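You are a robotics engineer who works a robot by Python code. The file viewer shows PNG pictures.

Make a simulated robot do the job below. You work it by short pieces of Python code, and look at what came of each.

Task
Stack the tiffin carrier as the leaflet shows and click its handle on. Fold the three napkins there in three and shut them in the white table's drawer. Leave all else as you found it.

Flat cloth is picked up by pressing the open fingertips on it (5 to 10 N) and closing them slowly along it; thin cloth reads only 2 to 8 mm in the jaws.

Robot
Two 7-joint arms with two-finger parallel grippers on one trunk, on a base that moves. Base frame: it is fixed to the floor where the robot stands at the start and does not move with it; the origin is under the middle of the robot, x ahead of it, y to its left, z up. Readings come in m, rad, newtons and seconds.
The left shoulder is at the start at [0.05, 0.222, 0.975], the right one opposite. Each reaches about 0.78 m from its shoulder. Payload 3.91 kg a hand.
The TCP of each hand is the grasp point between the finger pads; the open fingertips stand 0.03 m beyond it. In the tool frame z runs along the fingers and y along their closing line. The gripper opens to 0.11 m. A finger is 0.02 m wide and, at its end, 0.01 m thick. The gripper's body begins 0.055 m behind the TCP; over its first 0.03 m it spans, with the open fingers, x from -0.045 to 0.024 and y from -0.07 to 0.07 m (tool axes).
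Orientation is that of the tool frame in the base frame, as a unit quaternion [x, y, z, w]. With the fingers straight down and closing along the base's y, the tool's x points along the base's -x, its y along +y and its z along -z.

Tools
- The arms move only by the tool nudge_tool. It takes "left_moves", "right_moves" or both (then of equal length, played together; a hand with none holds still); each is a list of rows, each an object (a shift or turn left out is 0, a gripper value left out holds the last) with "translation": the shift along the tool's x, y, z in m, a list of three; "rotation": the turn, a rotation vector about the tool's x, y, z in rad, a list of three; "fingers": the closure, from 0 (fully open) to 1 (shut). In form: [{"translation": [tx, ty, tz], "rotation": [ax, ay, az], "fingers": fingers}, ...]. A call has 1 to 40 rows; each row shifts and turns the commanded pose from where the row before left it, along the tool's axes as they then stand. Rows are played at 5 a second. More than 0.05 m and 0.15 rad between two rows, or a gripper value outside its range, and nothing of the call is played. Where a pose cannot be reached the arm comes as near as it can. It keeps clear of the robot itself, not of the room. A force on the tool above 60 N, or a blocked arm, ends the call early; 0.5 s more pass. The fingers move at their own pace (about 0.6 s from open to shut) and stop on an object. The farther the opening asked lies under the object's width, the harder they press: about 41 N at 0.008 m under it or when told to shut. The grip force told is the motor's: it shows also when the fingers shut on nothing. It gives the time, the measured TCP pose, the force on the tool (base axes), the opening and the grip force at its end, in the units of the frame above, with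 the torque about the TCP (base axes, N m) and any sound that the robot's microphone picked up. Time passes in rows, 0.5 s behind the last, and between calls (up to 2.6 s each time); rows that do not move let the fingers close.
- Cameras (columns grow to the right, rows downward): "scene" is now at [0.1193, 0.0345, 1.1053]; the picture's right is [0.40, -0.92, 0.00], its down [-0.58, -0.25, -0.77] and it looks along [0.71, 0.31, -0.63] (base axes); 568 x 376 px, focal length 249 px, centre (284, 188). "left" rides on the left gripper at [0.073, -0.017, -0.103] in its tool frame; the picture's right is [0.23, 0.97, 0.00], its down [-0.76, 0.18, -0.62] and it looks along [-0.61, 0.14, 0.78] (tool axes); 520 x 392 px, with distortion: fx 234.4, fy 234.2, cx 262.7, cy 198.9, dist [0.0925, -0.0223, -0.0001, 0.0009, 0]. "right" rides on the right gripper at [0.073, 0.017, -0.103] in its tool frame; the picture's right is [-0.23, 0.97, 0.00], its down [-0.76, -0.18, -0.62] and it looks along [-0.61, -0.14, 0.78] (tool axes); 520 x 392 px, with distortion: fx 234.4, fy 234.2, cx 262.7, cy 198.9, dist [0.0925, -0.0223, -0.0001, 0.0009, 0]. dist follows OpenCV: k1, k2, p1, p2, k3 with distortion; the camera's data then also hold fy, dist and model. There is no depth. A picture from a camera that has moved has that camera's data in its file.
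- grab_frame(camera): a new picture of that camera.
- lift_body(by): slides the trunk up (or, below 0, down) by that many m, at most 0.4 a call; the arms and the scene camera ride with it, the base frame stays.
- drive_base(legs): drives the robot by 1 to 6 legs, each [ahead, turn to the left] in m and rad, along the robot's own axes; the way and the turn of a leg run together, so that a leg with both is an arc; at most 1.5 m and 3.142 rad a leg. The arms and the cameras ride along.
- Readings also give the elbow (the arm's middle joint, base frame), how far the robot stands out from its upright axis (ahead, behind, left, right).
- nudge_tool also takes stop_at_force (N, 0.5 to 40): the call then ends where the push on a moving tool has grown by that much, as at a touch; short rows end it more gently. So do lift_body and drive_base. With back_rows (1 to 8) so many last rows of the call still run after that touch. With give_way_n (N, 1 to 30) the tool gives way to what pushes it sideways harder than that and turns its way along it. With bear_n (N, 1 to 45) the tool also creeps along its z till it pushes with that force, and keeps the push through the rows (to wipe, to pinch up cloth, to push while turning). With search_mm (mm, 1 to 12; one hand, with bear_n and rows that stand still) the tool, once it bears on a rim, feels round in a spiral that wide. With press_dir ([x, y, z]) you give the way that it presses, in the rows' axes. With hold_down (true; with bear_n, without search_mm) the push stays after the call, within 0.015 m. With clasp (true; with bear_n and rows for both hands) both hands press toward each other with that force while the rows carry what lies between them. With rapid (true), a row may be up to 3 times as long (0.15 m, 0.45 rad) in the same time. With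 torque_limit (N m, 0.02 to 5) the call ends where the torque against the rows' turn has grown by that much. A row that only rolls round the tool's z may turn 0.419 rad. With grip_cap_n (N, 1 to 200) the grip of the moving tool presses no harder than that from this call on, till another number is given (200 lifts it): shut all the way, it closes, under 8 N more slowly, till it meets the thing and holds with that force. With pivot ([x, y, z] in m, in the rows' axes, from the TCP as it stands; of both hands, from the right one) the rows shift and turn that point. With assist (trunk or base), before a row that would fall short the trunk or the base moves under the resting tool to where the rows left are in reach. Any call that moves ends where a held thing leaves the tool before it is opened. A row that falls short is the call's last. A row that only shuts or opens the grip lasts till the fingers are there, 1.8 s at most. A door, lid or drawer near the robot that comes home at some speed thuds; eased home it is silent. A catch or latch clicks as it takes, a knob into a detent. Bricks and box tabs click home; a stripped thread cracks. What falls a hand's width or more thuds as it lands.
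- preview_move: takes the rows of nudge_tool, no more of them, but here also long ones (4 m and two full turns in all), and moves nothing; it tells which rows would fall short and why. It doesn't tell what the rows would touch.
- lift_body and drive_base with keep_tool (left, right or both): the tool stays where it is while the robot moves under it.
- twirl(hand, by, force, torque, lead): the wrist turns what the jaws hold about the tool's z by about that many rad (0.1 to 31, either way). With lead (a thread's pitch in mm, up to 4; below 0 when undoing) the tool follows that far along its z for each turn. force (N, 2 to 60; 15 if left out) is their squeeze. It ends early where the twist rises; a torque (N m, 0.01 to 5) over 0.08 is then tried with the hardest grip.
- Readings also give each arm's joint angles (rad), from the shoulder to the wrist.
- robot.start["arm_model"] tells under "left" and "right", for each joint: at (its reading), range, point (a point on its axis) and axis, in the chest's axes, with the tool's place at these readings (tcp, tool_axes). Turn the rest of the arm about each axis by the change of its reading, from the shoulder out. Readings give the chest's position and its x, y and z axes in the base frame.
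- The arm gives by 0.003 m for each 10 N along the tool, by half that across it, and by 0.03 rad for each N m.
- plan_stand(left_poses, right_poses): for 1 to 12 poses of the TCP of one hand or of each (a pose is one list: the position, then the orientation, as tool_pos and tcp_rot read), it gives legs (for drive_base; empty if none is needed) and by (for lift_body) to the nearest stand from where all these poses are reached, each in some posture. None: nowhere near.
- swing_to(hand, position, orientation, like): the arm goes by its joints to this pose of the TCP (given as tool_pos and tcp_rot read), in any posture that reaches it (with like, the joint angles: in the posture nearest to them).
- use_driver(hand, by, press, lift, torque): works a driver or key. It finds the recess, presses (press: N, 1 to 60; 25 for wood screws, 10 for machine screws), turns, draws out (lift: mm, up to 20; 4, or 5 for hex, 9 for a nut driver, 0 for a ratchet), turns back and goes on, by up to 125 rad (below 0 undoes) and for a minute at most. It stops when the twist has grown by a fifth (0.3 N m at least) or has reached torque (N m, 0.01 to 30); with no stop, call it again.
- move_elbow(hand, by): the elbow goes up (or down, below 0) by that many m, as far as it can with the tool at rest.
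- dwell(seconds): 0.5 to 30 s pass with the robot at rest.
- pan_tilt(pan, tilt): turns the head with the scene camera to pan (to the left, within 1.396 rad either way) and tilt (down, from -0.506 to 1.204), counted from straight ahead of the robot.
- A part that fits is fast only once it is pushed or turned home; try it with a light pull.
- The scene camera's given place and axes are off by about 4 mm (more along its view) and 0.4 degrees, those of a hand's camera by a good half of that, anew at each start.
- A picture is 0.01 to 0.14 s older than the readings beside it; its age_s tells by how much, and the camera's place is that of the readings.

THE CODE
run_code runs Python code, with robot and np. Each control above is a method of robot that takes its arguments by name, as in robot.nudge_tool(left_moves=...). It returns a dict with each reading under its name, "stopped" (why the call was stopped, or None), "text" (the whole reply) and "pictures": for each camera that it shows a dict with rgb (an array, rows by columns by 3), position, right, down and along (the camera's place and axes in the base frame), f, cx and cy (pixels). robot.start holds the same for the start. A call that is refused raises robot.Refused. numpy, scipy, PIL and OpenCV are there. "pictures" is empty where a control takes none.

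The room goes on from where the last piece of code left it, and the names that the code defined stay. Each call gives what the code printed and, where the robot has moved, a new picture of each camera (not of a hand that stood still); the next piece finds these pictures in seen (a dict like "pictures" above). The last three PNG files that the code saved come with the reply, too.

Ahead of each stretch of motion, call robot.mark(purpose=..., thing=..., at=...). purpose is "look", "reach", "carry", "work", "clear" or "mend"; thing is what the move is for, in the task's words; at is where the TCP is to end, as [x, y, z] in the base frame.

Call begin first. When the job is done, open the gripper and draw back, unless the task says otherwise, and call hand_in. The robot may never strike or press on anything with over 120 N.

Request:
begin()

```text
The code runs in /workdir/runs/start0.
time_s: 0.0
left_tool_pos: [0.3848, 0.3378, 0.9153]
left_tcp_rot: [-0.001, 1.0, 0.0, 0.001]
left_contact_force: [0.0, 0.0, 0.0]
left_ft_torque: [0.0, 0.0, 0.0]
left_width: 0.11
left_grasp_force: 0.0
left_joint angles: [-0.394, 2.119, 0.531, 1.883, 2.072, -1.487, 0.543]
left_elbow: [0.129, 0.471, 1.12]
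right_tool_pos: [0.3999, -0.0537, 0.8945]
right_tcp_rot: [0.001, 1.0, 0.0, 0.0]
right_contact_force: [0.0, 0.0, 0.0]
right_ft_torque: [0.0, 0.0, 0.0]
right_width: 0.11
right_grasp_force: 0.1
right_joint angles: [1.827, 0.431, -1.517, 1.763, -1.309, 1.682, -1.789]
right_elbow: [0.319, -0.328, 1.047]
trunk travel left (down, up): [-0.217, 0.265]
robot x, y, heading: [0.0018, 0.0017, 0.001]
stands out: [0.44, 0.29, 0.54, 0.38]
chest position: [0.0, 0.0, 0.9751]
chest axes: [[1.0, 0.0, 0.0], [0.0, 1.0, 0.0], [0.0, 0.0, 1.0]]
head pan, tilt: [0.41, 0.684]
at 0 s; pictures: scene, right, left
```

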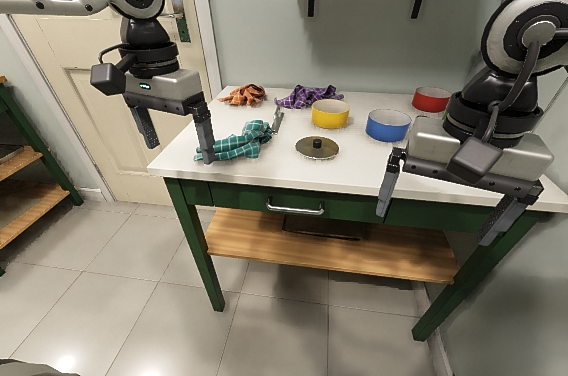

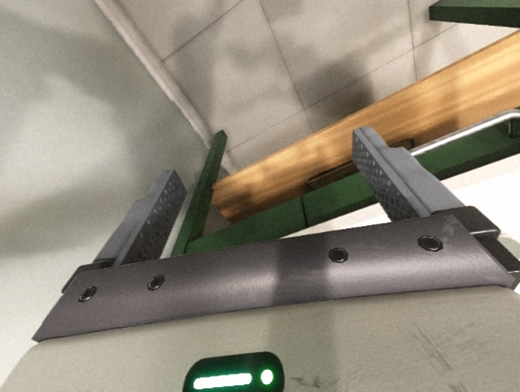

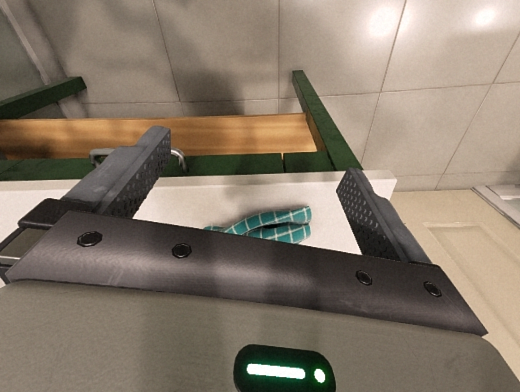

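```python
import numpy as np, cv2
from PIL import Image
print(robot.start.keys())
for k,v in robot.start.items():
    if k!='pictures': print(k, v)
p=robot.start['pictures']
for k in p:
    print(k,{a:b for a,b in p[k].items() if a!='rgb'})
im=Image.fromarray(p['scene']['rgb'])
im.resize((im.width*3,im.height*3),Image.LANCZOS).save('s0.png')
```

```text
dict_keys(['stopped', 'text', 'time_s', 'left_tool_pos', 'left_tcp_rot', 'left_contact_force', 'left_ft_torque', 'left_width', 'left_grasp_force', 'left_joint angles', 'left_elbow', 'right_tool_pos', 'right_tcp_rot', 'right_contact_force', 'right_ft_torque', 'right_width', 'right_grasp_force', 'right_joint angles', 'right_elbow', 'trunk travel left (down, up)', 'robot x, y, heading', 'stands out', 'chest position', 'chest axes', 'head pan, tilt', 'pictures', 'arm_model'])
stopped None
text time_s: 0.0
left_tool_pos: [0.3848, 0.3378, 0.9153]
left_tcp_rot: [-0.001, 1.0, 0.0, 0.001]
left_contact_force: [0.0, 0.0, 0.0]
left_ft_torque: [0.0, 0.0, 0.0]
left_width: 0.11
left_grasp_force: 0.0
left_joint angles: [-0.394, 2.119, 0.531, 1.883, 2.072, -1.487, 0.543]
left_elbow: [0.129, 0.471, 1.12]
right_tool_pos: [0.3999, -0.0537, 0.8945]
right_tcp_rot: [0.001, 1.0, 0.0, 0.0]
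right_contact_force: [0.0, 0.0, 0.0]
right_ft_torque: [0.0, 0.0, 0.0]
right_width: 0.11
right_grasp_force: 0.1
right_joint angles: [1.827, 0.431, -1.517, 1.763, -1.309, 1.682, -1.789]
right_elbow: [0.319, -0.328, 1.047]
trunk travel left (down, up): [-0.217, 0.265]
robot x, y, heading: [0.0018, 0.0017, 0.001]
stands out: [0.44, 0.29, 0.54, 0.38]
chest position: [0.0, 0.0, 0.9751]
chest axes: [[1.0, 0.0, 0.0], [0.0, 1.0, 0.0], [0.0, 0.0, 1.0]]
head pan, tilt: [0.41, 0.684]
time_s 0.0
left_tool_pos [0.3848, 0.3378, 0.9153]
left_tcp_rot [-0.001, 1.0, 0.0, 0.001]
left_contact_force [0.0, 0.0, 0.0]
left_ft_torque [0.0, 0.0, 0.0]
left_width 0.11
left_grasp_force 0.0
left_joint angles [-0.394, 2.119, 0.531, 1.883, 2.072, -1.487, 0.543]
left_elbow [0.129, 0.471, 1.12]
right_tool_pos [0.3999, -0.0537, 0.8945]
right_tcp_rot [0.001, 1.0, 0.0, 0.0]
right_contact_force [0.0, 0.0, 0.0]
right_ft_torque [0.0, 0.0, 0.0]
right_width 0.11
right_grasp_force 0.1
right_joint angles [1.827, 0.431, -1.517, 1.763, -1.309, 1.682, -1.789]
right_elbow [0.319, -0.328, 1.047]
trunk travel left (down, up) [-0.217, 0.265]
robot x, y, heading [0.0018, 0.0017, 0.001]
stands out [0.44, 0.29, 0.54, 0.38]
chest position [0.0, 0.0, 0.9751]
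chest axes [[1.0, 0.0, 0.0], [0.0, 1.0, 0.0], [0.0, 0.0, 1.0]]
head pan, tilt [0.41, 0.684]
arm_model {'left': {'at': [-0.39392, 2.11953, 0.53058, 1.88286, 2.07118, -1.4865, 0.54262], 'range': [[-1.15192, 2.96706], [-0.40143, 2.56563], [-2.56563, 2.56563], [0.03491, 2.51327], [-2.86234, 2.86234], [-2.00713, 2.00713], [-3.00197, 3.00197]], 'point': [[0.05, 0.1578, 0.0], [0.05, 0.2222, 0.0], [0.0679, 0.2984, 0.043], [0.1288, 0.4709, 0.1447], [0.2173, 0.4382, 0.1466], [0.3846, 0.3377, 0.1302], [0.3846, 0.3377, 0.0752]], 'axis': [[0.0, -1.0, 0.0], [0.9234, 0.0, -0.3839], [-0.2002, -0.8532, -0.4816], [0.1847, 0.4499, -0.8738], [-0.8542, 0.5131, 0.0836], [-0.515, -0.8572, -0.0011], [-0.0011, -0.0006, 1.0]], 'slides': [False, False, False, False, False, False, False], 'tcp': [0.3848, 0.3378, -0.0598], 'tool_axes': [[-1.0, -0.0017, -0.0011], [-0.0017, 1.0, 0.0006], [0.0011, 0.0006, -1.0]]}, 'right': {'at': [1.82806, 0.4311, -1.51599, 1.76226, -1.30865, 1.68302, -1.78809], 'range': [[-1.15192, 2.96706], [-0.40143, 2.56563], [-2.56563, 2.56563], [0.03491, 2.51327], [-2.86234, 2.86234], [-2.00713, 2.00713], [-3.00197, 3.00197]], 'point': [[0.05, -0.1578, 0.0], [0.05, -0.2222, 0.0], [0.1284, -0.2595, 0.0206], [0.3193, -0.3285, 0.072], [0.3578, -0.2438, 0.0875], [0.4, -0.0538, 0.1095], [0.4, -0.0538, 0.0545]], 'axis': [[0.0, -1.0, 0.0], [0.2544, 0.0, -0.9671], [0.8786, -0.4179, 0.2312], [-0.2762, -0.0498, 0.9598], [0.2152, 0.9701, 0.1123], [-0.9763, 0.2166, 0.0003], [-0.0002, 0.0004, -1.0]], 'slides': [False, False, False, False, False, False, False], 'tcp': [0.3999, -0.0537, -0.0805], 'tool_axes': [[-1.0, 0.0009, 0.0002], [0.0009, 1.0, 0.0004], [-0.0002, 0.0004, -1.0]]}}
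scene {'position': array([0.1193, 0.0345, 1.1053]), 'right': array([ 0.3987, -0.9171,  0.    ]), 'down': array([-0.5797, -0.252 , -0.7749]), 'along': array([ 0.7106,  0.3089, -0.6321]), 'f': 249.3, 'cx': 284.0, 'cy': 188.0, 'age_s': 0.093}
right {'position': array([ 0.3264, -0.0374,  0.997 ]), 'right': array([ 0.2285,  0.9735, -0.0017]), 'down': array([ 0.7611, -0.1776,  0.6239]), 'along': array([ 0.6071, -0.1438, -0.7815]), 'f': 234.4, 'cx': 262.7, 'cy': 198.9, 'fy': 234.2, 'dist': array([ 0.0925, -0.0223, -0.0001,  0.0009,  0.    ]), 'model': 'radial', 'age_s': 0.111}
left {'position': array([0.3112, 0.3197, 1.0174]), 'right': array([-0.2282,  0.9736, -0.0019]), 'down': array([0.7603, 0.1795, 0.6243]), 'along': array([ 0.6082,  0.141 , -0.7812]), 'f': 234.4, 'cx': 262.7, 'cy': 198.9, 'fy': 234.2, 'dist': array([ 0.0925, -0.0223, -0.0001,  0.0009,  0.    ]), 'model': 'radial', 'age_s': 0.101}
at 0 s; pictures: s0.png
```

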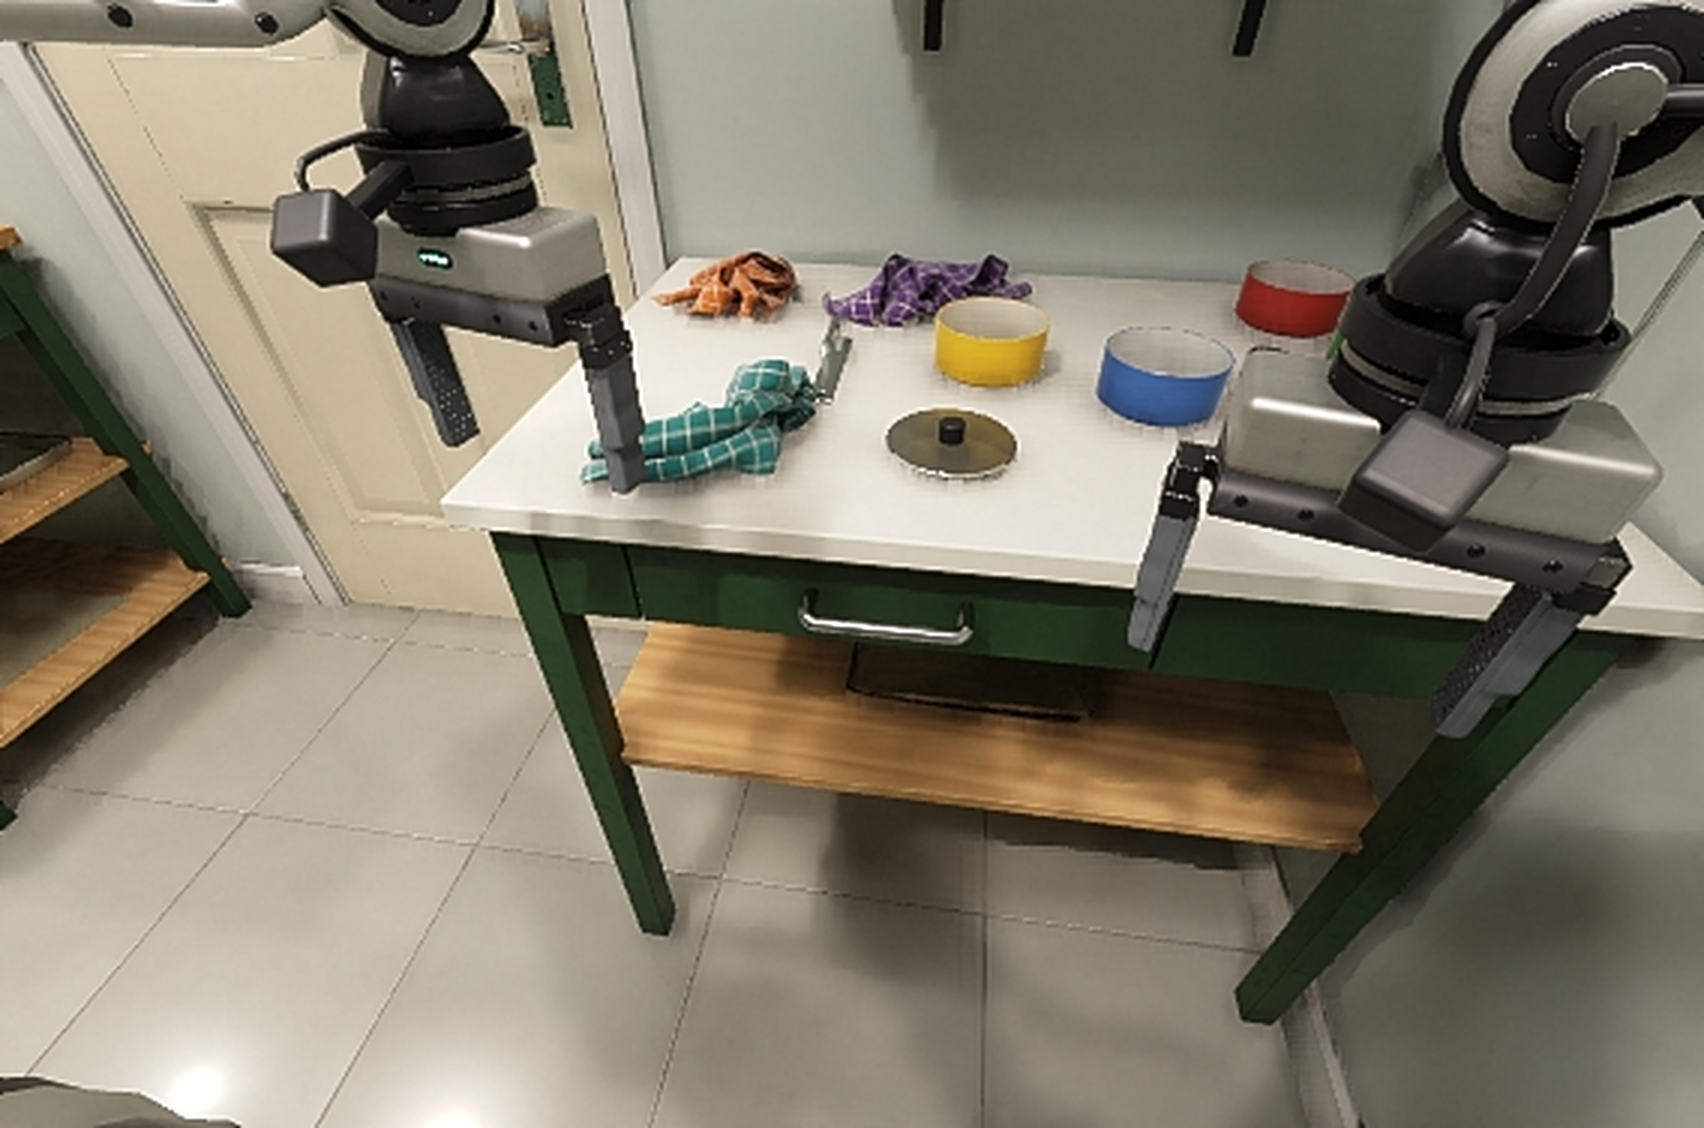

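```python
from scipy.spatial.transform import Rotation as Rot
import pickle
def ray(c,u,v):
    if 'dist' in c:
        K=np.array([[c['f'],0,c['cx']],[0,c['fy'],c['cy']],[0,0,1]])
        xy=cv2.undistortPoints(np.array([[[u,v]]],float),K,np.array(c['dist'],float))[0,0]
    else:
        xy=np.array([(u-c['cx'])/c['f'],(v-c['cy'])/c['f']])
    d=np.array(c['along'])+xy[0]*np.array(c['right'])+xy[1]*np.array(c['down'])
    return np.array(c['position']),d/np.linalg.norm(d)
def onz(c,u,v,z):
    o,d=ray(c,u,v); return o+d*(z-o[2])/d[2]
def proj(c,P):
    P=np.atleast_2d(np.array(P,float))-np.array(c['position'])
    z=P@np.array(c['along']); x=P@np.array(c['right'])/z; y=P@np.array(c['down'])/z
    if 'dist' in c:
        k1,k2,p1,p2,k3=c['dist']; r2=x*x+y*y
        g=1+k1*r2+k2*r2**2+k3*r2**3
        x,y=x*g+2*p1*x*y+p2*(r2+2*x*x), y*g+p1*(r2+2*y*y)+2*p2*x*y
        return np.stack([c['f']*x+c['cx'],c['fy']*y+c['cy']],1)
    return np.stack([c['f']*x+c['cx'],c['f']*y+c['cy']],1)
def tri(obs):
    A=np.zeros((3,3));b=np.zeros(3)
    for c,u,v in obs:
        o,d=ray(c,u,v);M=np.eye(3)-np.outer(d,d);A+=M;b+=M@o
    P=np.linalg.solve(A,b)
    return P,[np.round(proj(c,P)[0]-[u,v],1) for c,u,v in obs]
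def save(c,name,s=3,box=None,rot=False):
    im=Image.fromarray(c['rgb'] if isinstance(c,dict) else c)
    if box: im=im.crop(box)
    im=im.resize((int(im.width*s),int(im.height*s)),Image.LANCZOS)
    if rot: im=im.rotate(180)
    im.save(name)
def grab(cam):
    r=robot.grab_frame(camera=cam)
    return r['pictures'][cam]
S0=robot.start['pictures']
print(onz(S0['scene'],218,311,0),onz(S0['scene'],418,340,0))
for z in (0.7,0.75,0.8):
    print(z,onz(S0['scene'],147,166,z),onz(S0['scene'],227,86,z),onz(S0['scene'],560,203,z))
robot.mark(purpose="look",thing="leaflet and table",at=[0.4,-0.054,0.895])
r=robot.pan_tilt(pan=-0.2,tilt=0.55); print(r['text'])
A=grab('scene'); save(A,'a.png',2)
r=robot.pan_tilt(pan=1.2,tilt=0.45)
B=grab('scene'); save(B,'b.png',2)
```

```text
[0.46691567 0.50014807 0.        ] [ 0.69113776 -0.30341765  0.        ]
0.7 [0.50945721 0.63493253 0.7       ] [1.22130243 0.83427385 0.7       ] [ 0.78638824 -0.39639335  0.7       ]
0.75 [0.4613253  0.56085993 0.75      ] [1.08535345 0.73560942 0.75      ] [ 0.70409263 -0.34323602  0.75      ]
0.8 [0.4131934  0.48678732 0.8       ] [0.94940447 0.636945   0.8       ] [ 0.62179701 -0.29007868  0.8       ]
time_s: 1.4
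left_tool_pos: [0.3848, 0.3378, 0.9153]
left_tcp_rot: [-0.001, 1.0, 0.0, 0.001]
left_contact_force: [0.0, 0.0, 0.0]
left_ft_torque: [0.0, 0.0, 0.0]
left_width: 0.11
left_grasp_force: 0.1
left_joint angles: [-0.394, 2.119, 0.531, 1.883, 2.072, -1.487, 0.543]
left_elbow: [0.129, 0.471, 1.12]
right_tool_pos: [0.3999, -0.0537, 0.8946]
right_tcp_rot: [0.001, 1.0, 0.0, 0.0]
right_contact_force: [0.0, 0.0, 0.0]
right_ft_torque: [0.0, 0.0, 0.01]
right_width: 0.11
right_grasp_force: 0.2
right_joint angles: [1.827, 0.431, -1.517, 1.763, -1.309, 1.682, -1.789]
right_elbow: [0.319, -0.328, 1.047]
trunk travel left (down, up): [-0.217, 0.265]
robot x, y, heading: [0.0018, 0.0017, 0.001]
stands out: [0.44, 0.29, 0.54, 0.38]
chest position: [0.0, 0.0, 0.9751]
chest axes: [[1.0, 0.0, 0.0], [0.0, 1.0, 0.0], [0.0, 0.0, 1.0]]
head pan, tilt: [-0.201, 0.552]
at 3 s; pictures: scene, a.png, b.png
```

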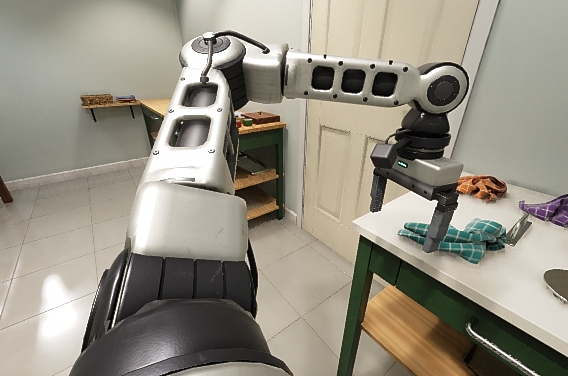

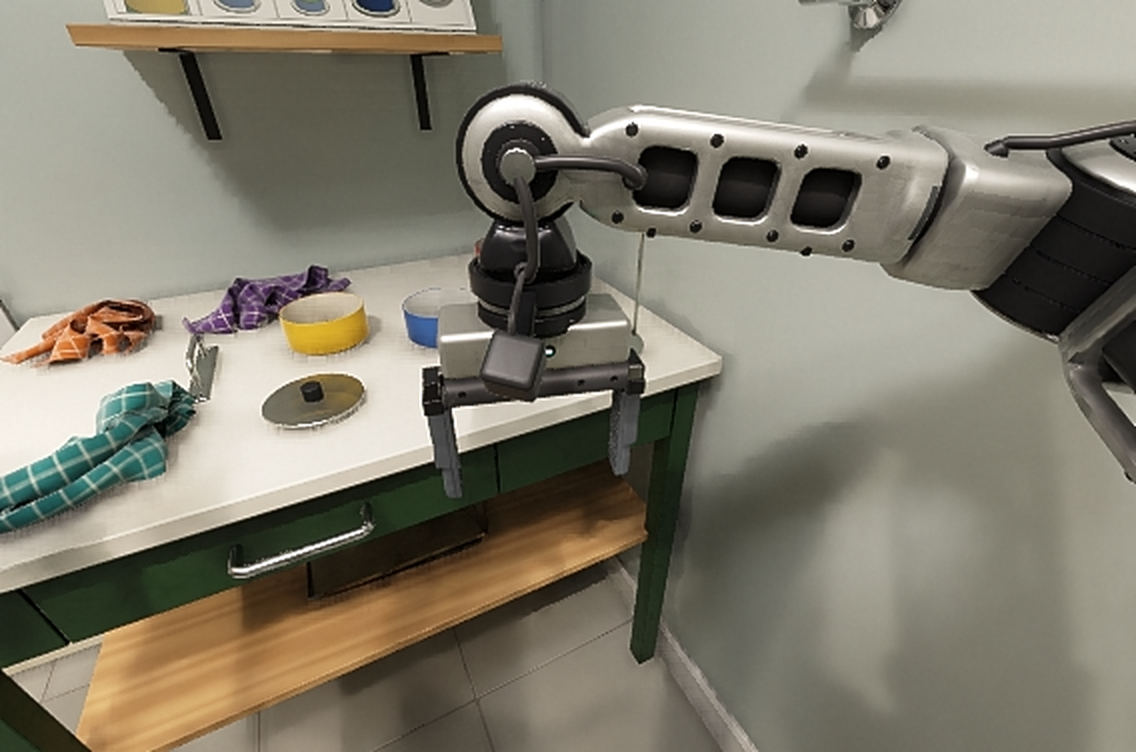

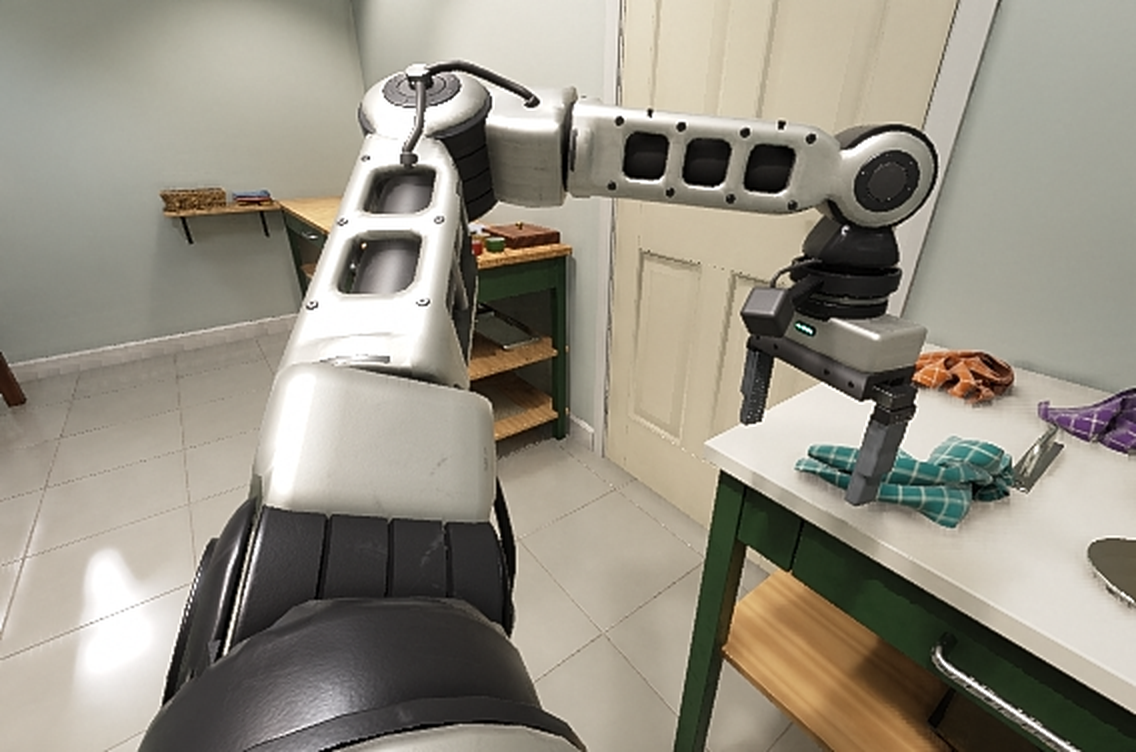

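```python
robot.mark(purpose="look",thing="leaflet",at=[0.4,-0.054,1.07])
r=robot.pan_tilt(pan=0.15,tilt=0.2)
C0=grab('scene')
r=robot.lift_body(by=0.18); print(r['text'])
C=grab('scene'); save(C,'a.png',3)
```

```text
time_s: 7.8
left_tool_pos: [0.3847, 0.3379, 1.0945]
left_tcp_rot: [-0.001, 1.0, 0.0, 0.0]
left_contact_force: [-1.0, -0.4, -1.6]
left_ft_torque: [-0.04, -0.17, -0.05]
left_width: 0.11
left_grasp_force: 0.1
left_joint angles: [-0.391, 2.121, 0.529, 1.881, 2.073, -1.487, 0.541]
left_elbow: [0.129, 0.471, 1.299]
right_tool_pos: [0.4, -0.0535, 1.0739]
right_tcp_rot: [0.001, 1.0, 0.0, 0.0]
right_contact_force: [-0.9, 0.1, -0.2]
right_ft_torque: [-0.1, -0.07, -0.12]
right_width: 0.11
right_grasp_force: 0.0
right_joint angles: [1.829, 0.431, -1.515, 1.761, -1.307, 1.684, -1.787]
right_elbow: [0.319, -0.328, 1.226]
trunk travel left (down, up): [-0.397, 0.085]
robot x, y, heading: [0.0018, 0.0017, 0.001]
stands out: [0.44, 0.29, 0.54, 0.38]
chest position: [0.0001, 0.0, 1.1538]
chest axes: [[1.0, 0.0, -0.0001], [0.0, 1.0, -0.0001], [0.0001, 0.0001, 1.0]]
head pan, tilt: [0.152, 0.202]
at 8 s; pictures: scene, right, left, a.png
```

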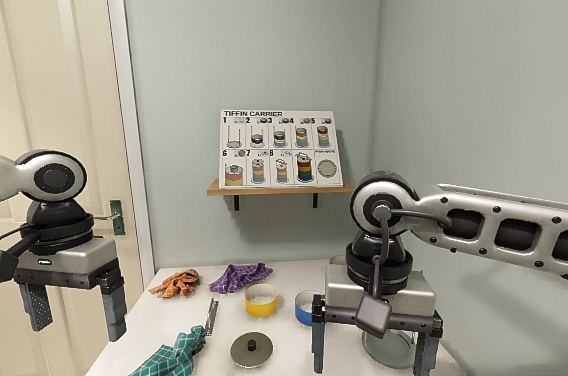

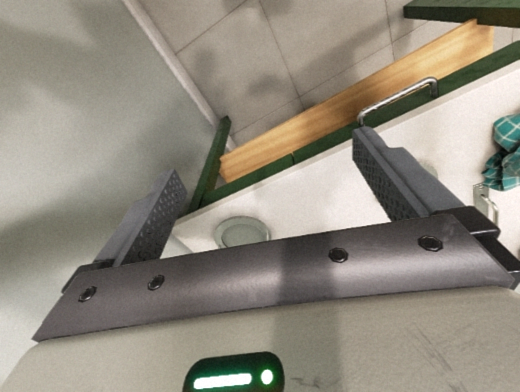

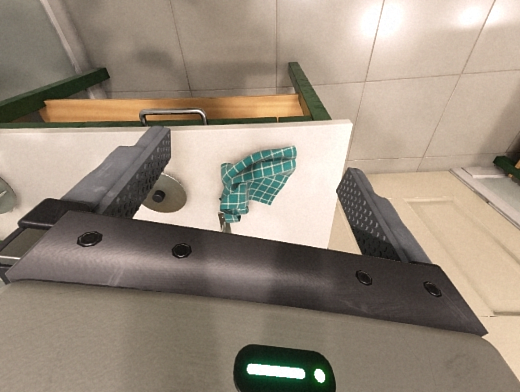

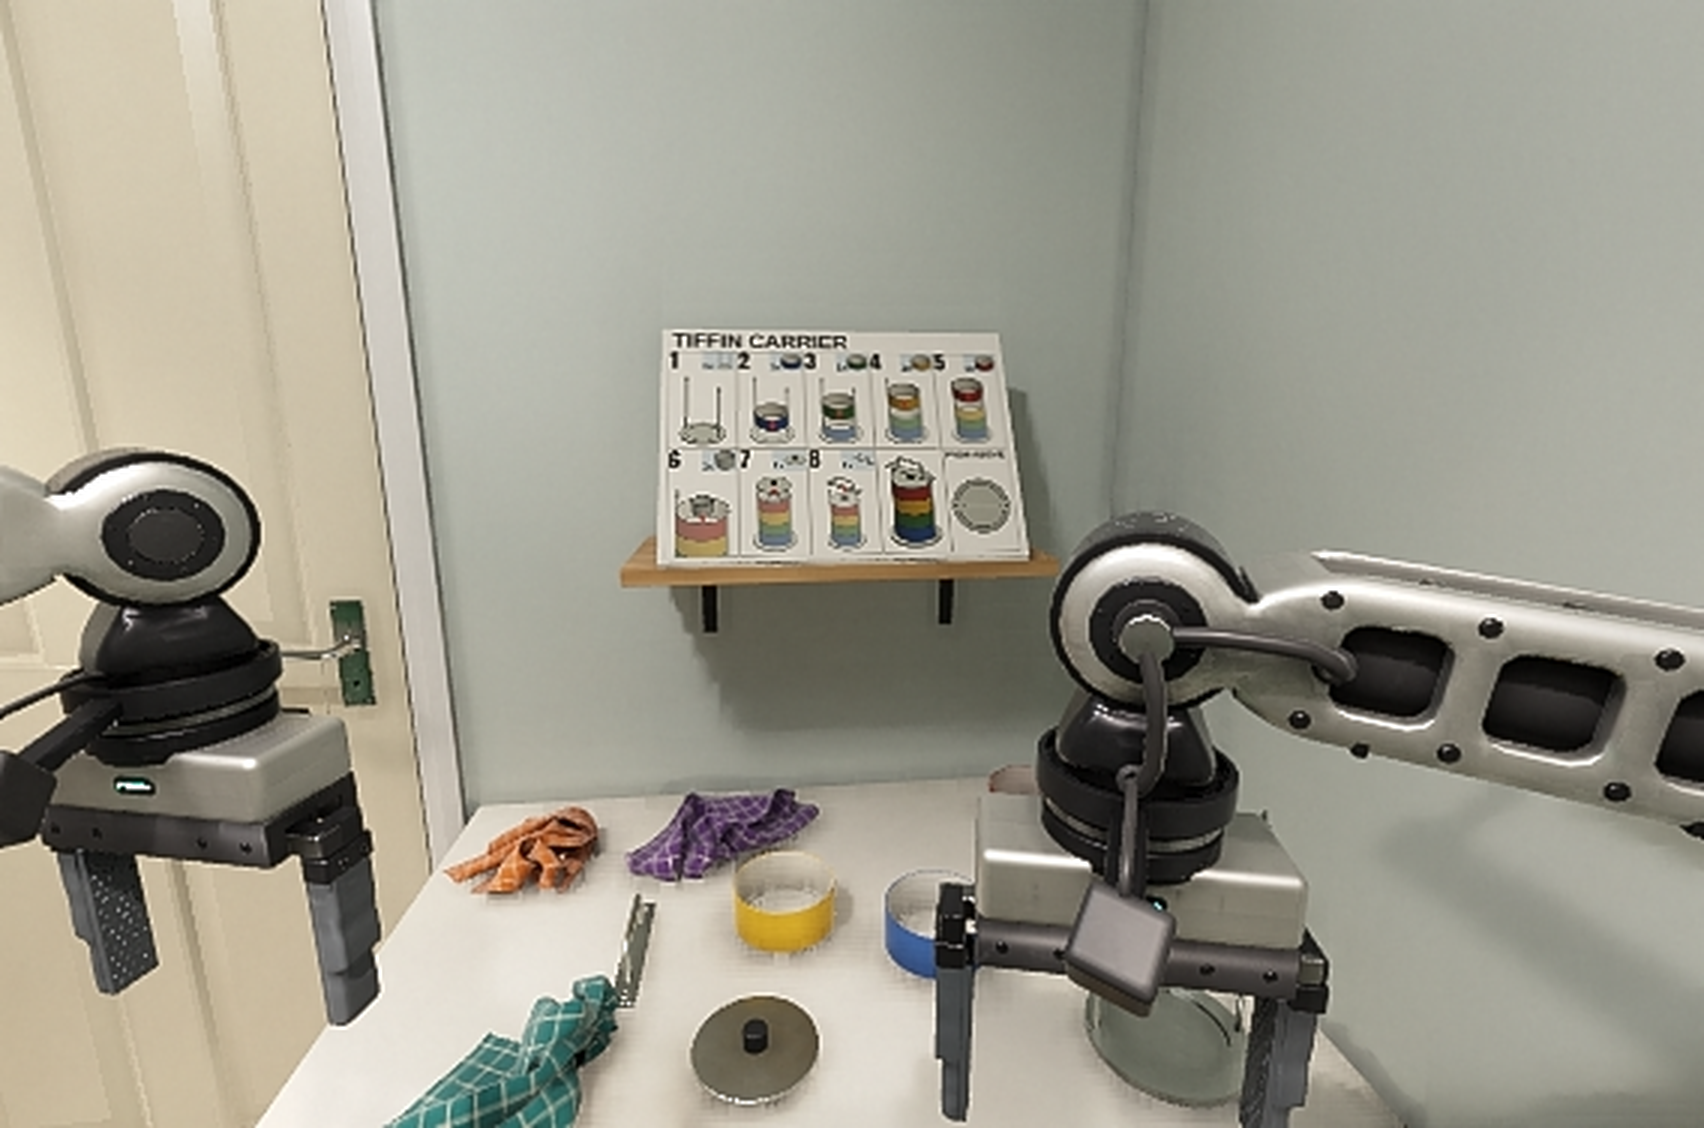

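```python
def avg(cam,n=6):
    cs=[grab(cam) for i in range(n)]
    c=dict(cs[-1]); c['rgb']=np.mean([x['rgb'].astype(float) for x in cs],0).round().astype(np.uint8); return c
C=avg('scene')
save(C,'a.png',12,box=(212,104,350,194))
```

```text
at 8 s; pictures: a.png
```

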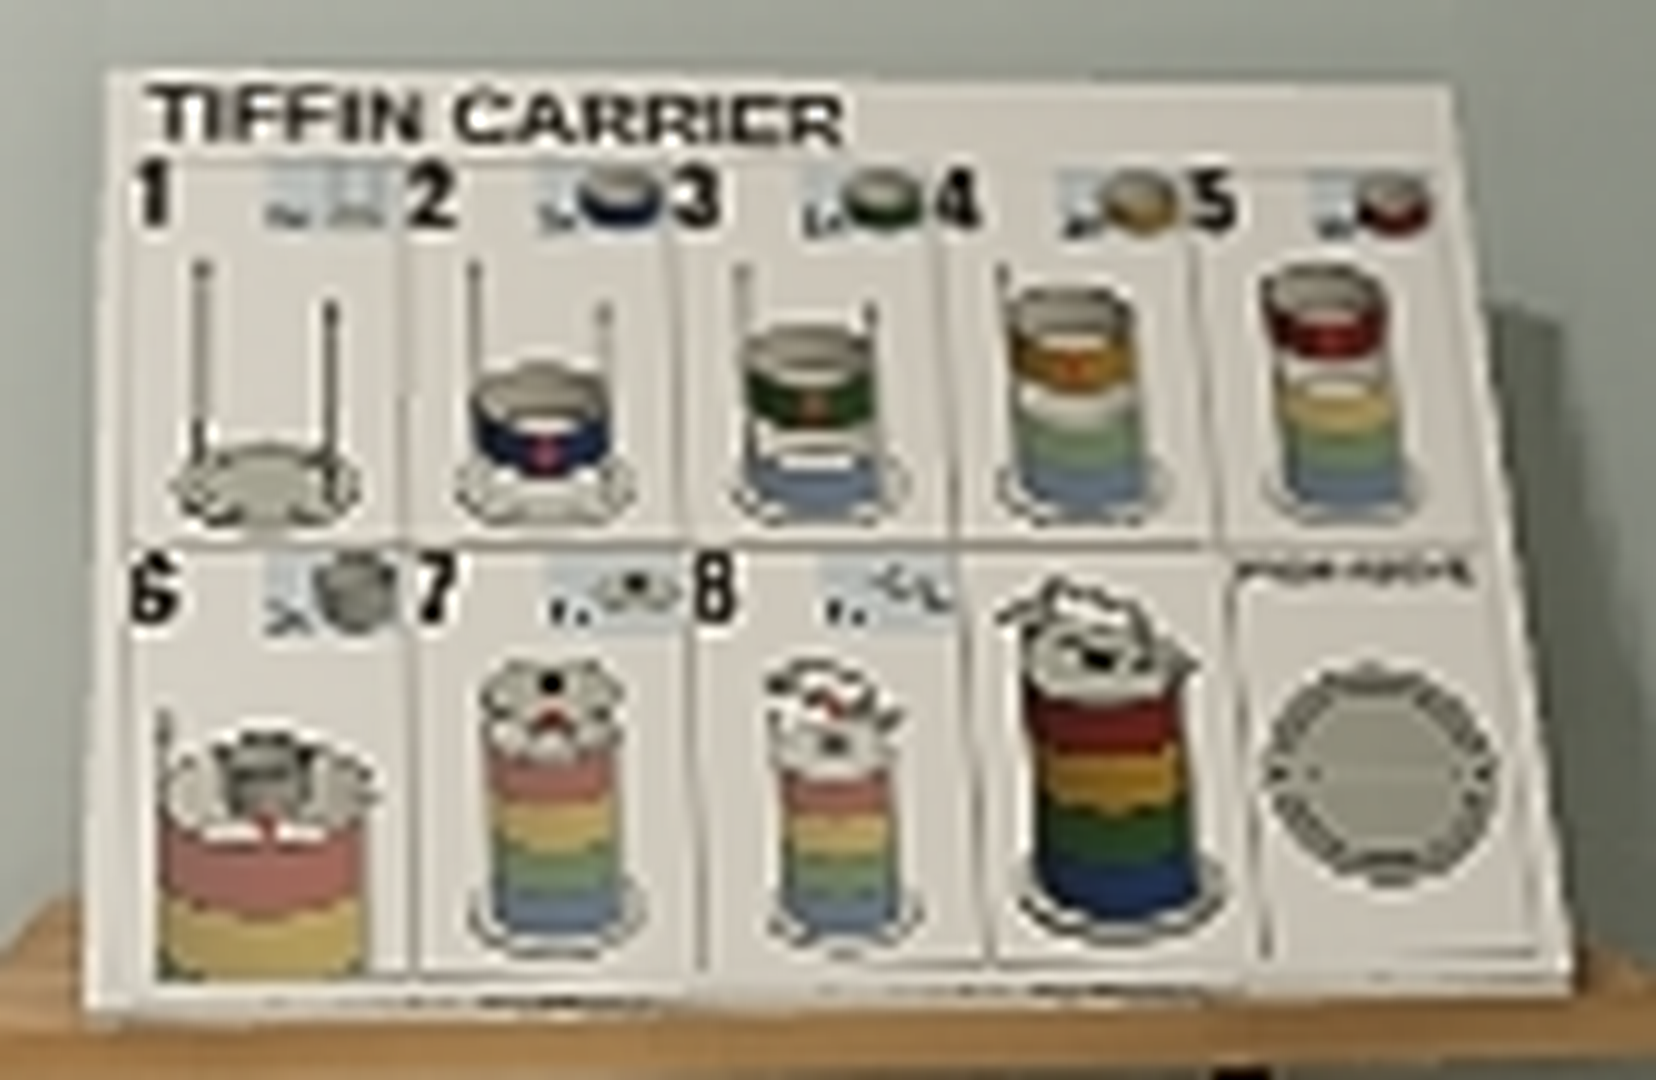

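```python
robot.mark(purpose="look",thing="tiffin parts",at=[0.4,-0.054,1.07])
r=robot.pan_tilt(pan=0.15,tilt=0.7)
D=avg('scene'); save(D,'a.png',3)
R1=avg('right'); L1=avg('left')
save(R1,'b.png',3,rot=True)
```

```text
at 9 s; pictures: scene, a.png, b.png
```

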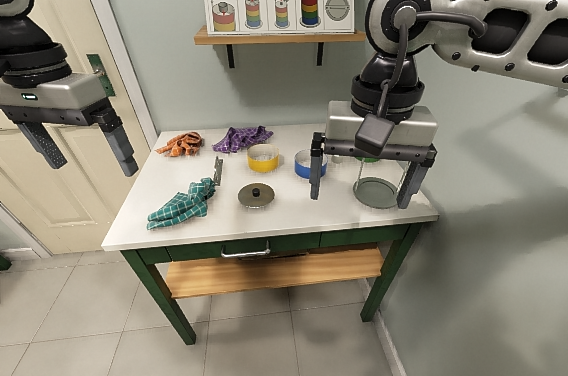

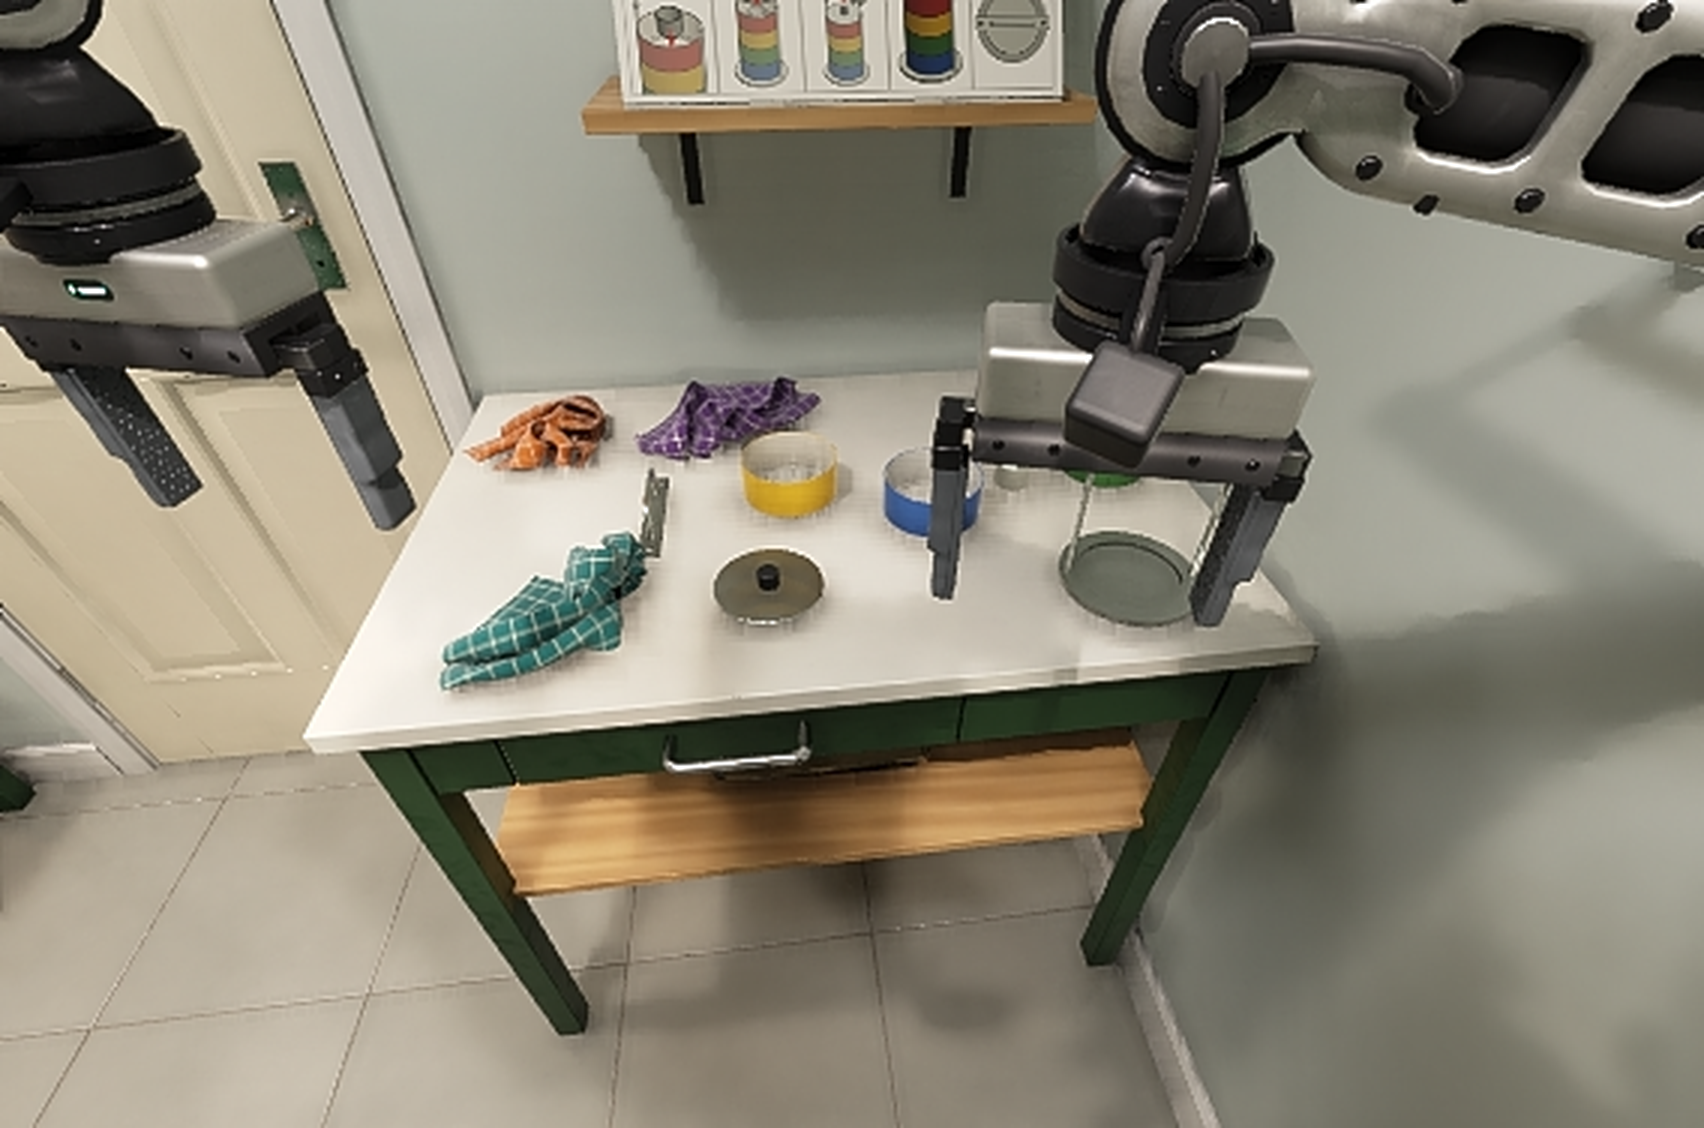

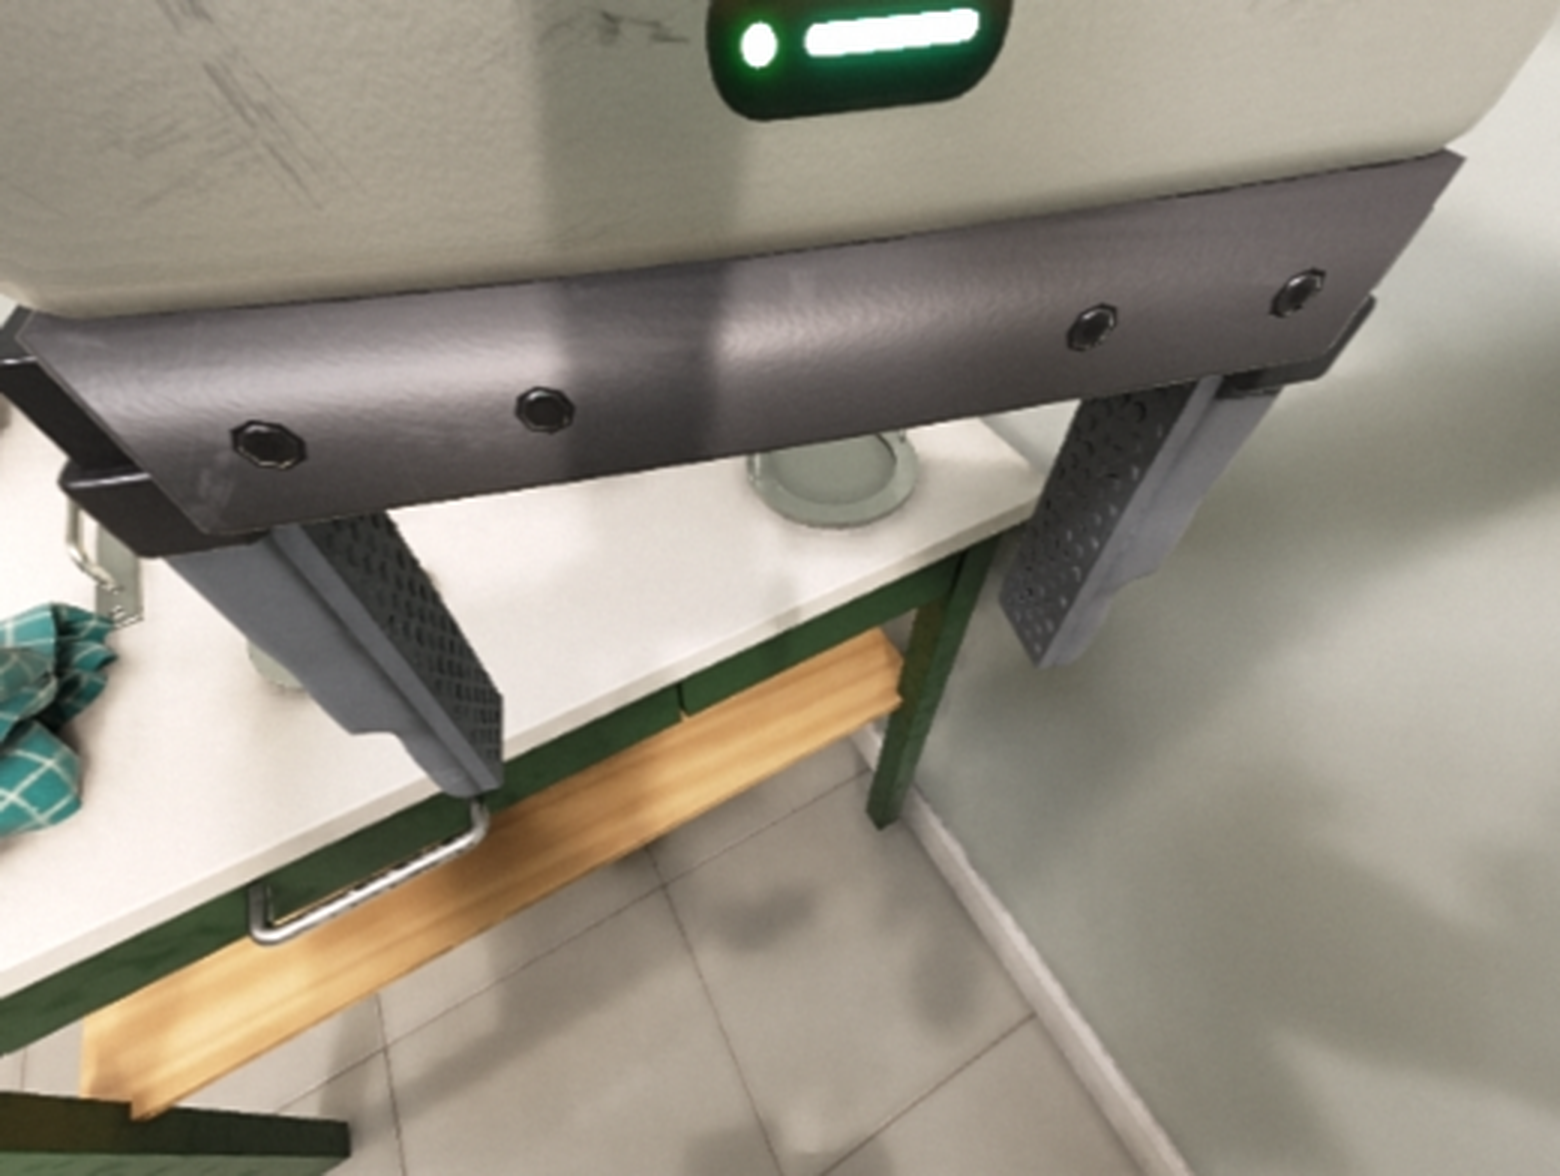

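```python
s0=S0['scene']
print(tri([(s0,147.3,166),(D,101.5,246),(L1,351,122)]))
print(tri([(s0,227,86),(D,161.5,131.5)]))
print(tri([(A,361,178.5),(D,438.5,215.5)]))
print('lid knob',tri([(s0,317.3,141.5),(D,256,190.5),(L1,157,196),(A,156,193)]))
zt=0.76
for n,(u,v) in dict(FL=(101.5,246),FR=(438.5,215.5),BL=(161.5,131.5),frame=(376,192),lid=(256,196),blue=(310,171),yellow=(263,165),cup=(337,160),green=(368,155),handleA=(219,160),handleB=(217,185),teal=(182,205),orange=(181,146),purple=(242,141)).items():
    print(n,onz(D,u,v,zt).round(3))
print('drawer handle',tri([(s0,267.5,208),(D,222.5,255.5),(L1,205,112)]),tri([(s0,322.5,212),(D,268.5,252.5),(L1,141,111)]))
print('shelf',tri([(C,207,190),(D,194.5,38)]),tri([(A,33.5,13),(C,207,190),(D,194.5,38)]))
print('right wall floor',onz(D,405,375,0),onz(D,378,315,0))
```

```text
(array([0.42665788, 0.50531607, 0.78699664]), [array([ 0.3, -0.1]), array([ 0.5, -0.2]), array([ 0.9, -0.7])])
(array([1.02231115, 0.68980461, 0.77318971]), [array([ 0., -0.]), array([-0.,  0.])])
(array([ 0.64497413, -0.3265961 ,  0.79778151]), [array([-0.5, -0. ]), array([0.5, 0.1])])
lid knob (array([0.65762204, 0.17593407, 0.80773499]), [array([ 1.2, -1. ]), array([0.4, 0.7]), array([0.7, 0.1]), array([-1.1,  0.5])])
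FL [0.442 0.533 0.76 ]
FR [ 0.686 -0.352  0.76 ]
BL [1.046 0.707 0.76 ]
frame [ 0.765 -0.187  0.76 ]
lid [0.688 0.188 0.76 ]
blue [0.847 0.03  0.76 ]
yellow [0.858 0.203 0.76 ]
cup [ 0.933 -0.065  0.76 ]
green [ 0.986 -0.184  0.76 ]
handleA [0.865 0.374 0.76 ]
handleB [0.722 0.329 0.76 ]
teal [0.615 0.399 0.76 ]
orange [0.94  0.563 0.76 ]
purple [1.017 0.328 0.76 ]
drawer handle (array([0.50183298, 0.24180509, 0.69424987]), [array([ 0.8, -1.4]), array([0.4, 0.7]), array([ 1.1, -0.7])]) (array([0.52912929, 0.11679568, 0.70180449]), [array([-0.2, -0.3]), array([ 0.5, -0.4]), array([ 0.5, -0.7])])
shelf (array([0.94368772, 0.41274404, 1.145251  ]), [array([ 0.2, -0. ]), array([-0.2,  0. ])]) (array([0.88460613, 0.38373919, 1.15709428]), [array([0. , 0.2]), array([0.2, 0.5]), array([-0.3, -0.8])])
right wall floor [ 0.49750168 -0.44730921  0.        ] [ 0.73357212 -0.3674576   0.        ]
at 9 s; pictures: none, as the robot has not moved
```

```python
from PIL import ImageDraw
def circ(c,r,n=72):
    t=np.linspace(0,2*np.pi,n+1); return np.stack([c[0]+r*np.cos(t),c[1]+r*np.sin(t),np.full(n+1,c[2])],1)
def view(c,name,box=None,s=6,curves=(),grid=10,pts=(),gain=1.0):
    a=c['rgb']
    if gain!=1.0: a=np.clip(255*(a/255.)**(1/gain),0,255).astype(np.uint8)
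    im=Image.fromarray(a)
    if box is None: box=(0,0,im.width,im.height)
    im=im.crop(box); im=im.resize((int(im.width*s),int(im.height*s)),Image.BICUBIC)
    d=ImageDraw.Draw(im)
    T=lambda u,v:((u+0.5-box[0])*s,(v+0.5-box[1])*s)
    if grid:
        for u in range((box[0]//grid+1)*grid,box[2],grid):
            x,_=T(u,0); d.line([(x,0),(x,8)],fill=(255,0,0)); d.text((x-8,9),str(u),fill=(255,0,0))
        for v in range((box[1]//grid+1)*grid,box[3],grid):
            _,y=T(0,v); d.line([(0,y),(8,y)],fill=(255,0,0)); d.text((10,y-5),str(v),fill=(255,0,0))
    for cv in curves:
        q=proj(c,cv); d.line([T(*x) for x in q],fill=(255,0,255),width=1)
    for p_ in pts:
        q=proj(c,p_)[0]; x,y=T(*q); d.ellipse([x-3,y-3,x+3,y+3],outline=(255,0,0))
    im.save(name)
    return im
view(s0,'a.png',(260,80,470,170),8)
view(D,'b.png',(200,125,440,220),7)
```

```text
at 9 s; pictures: a.png, b.png
```

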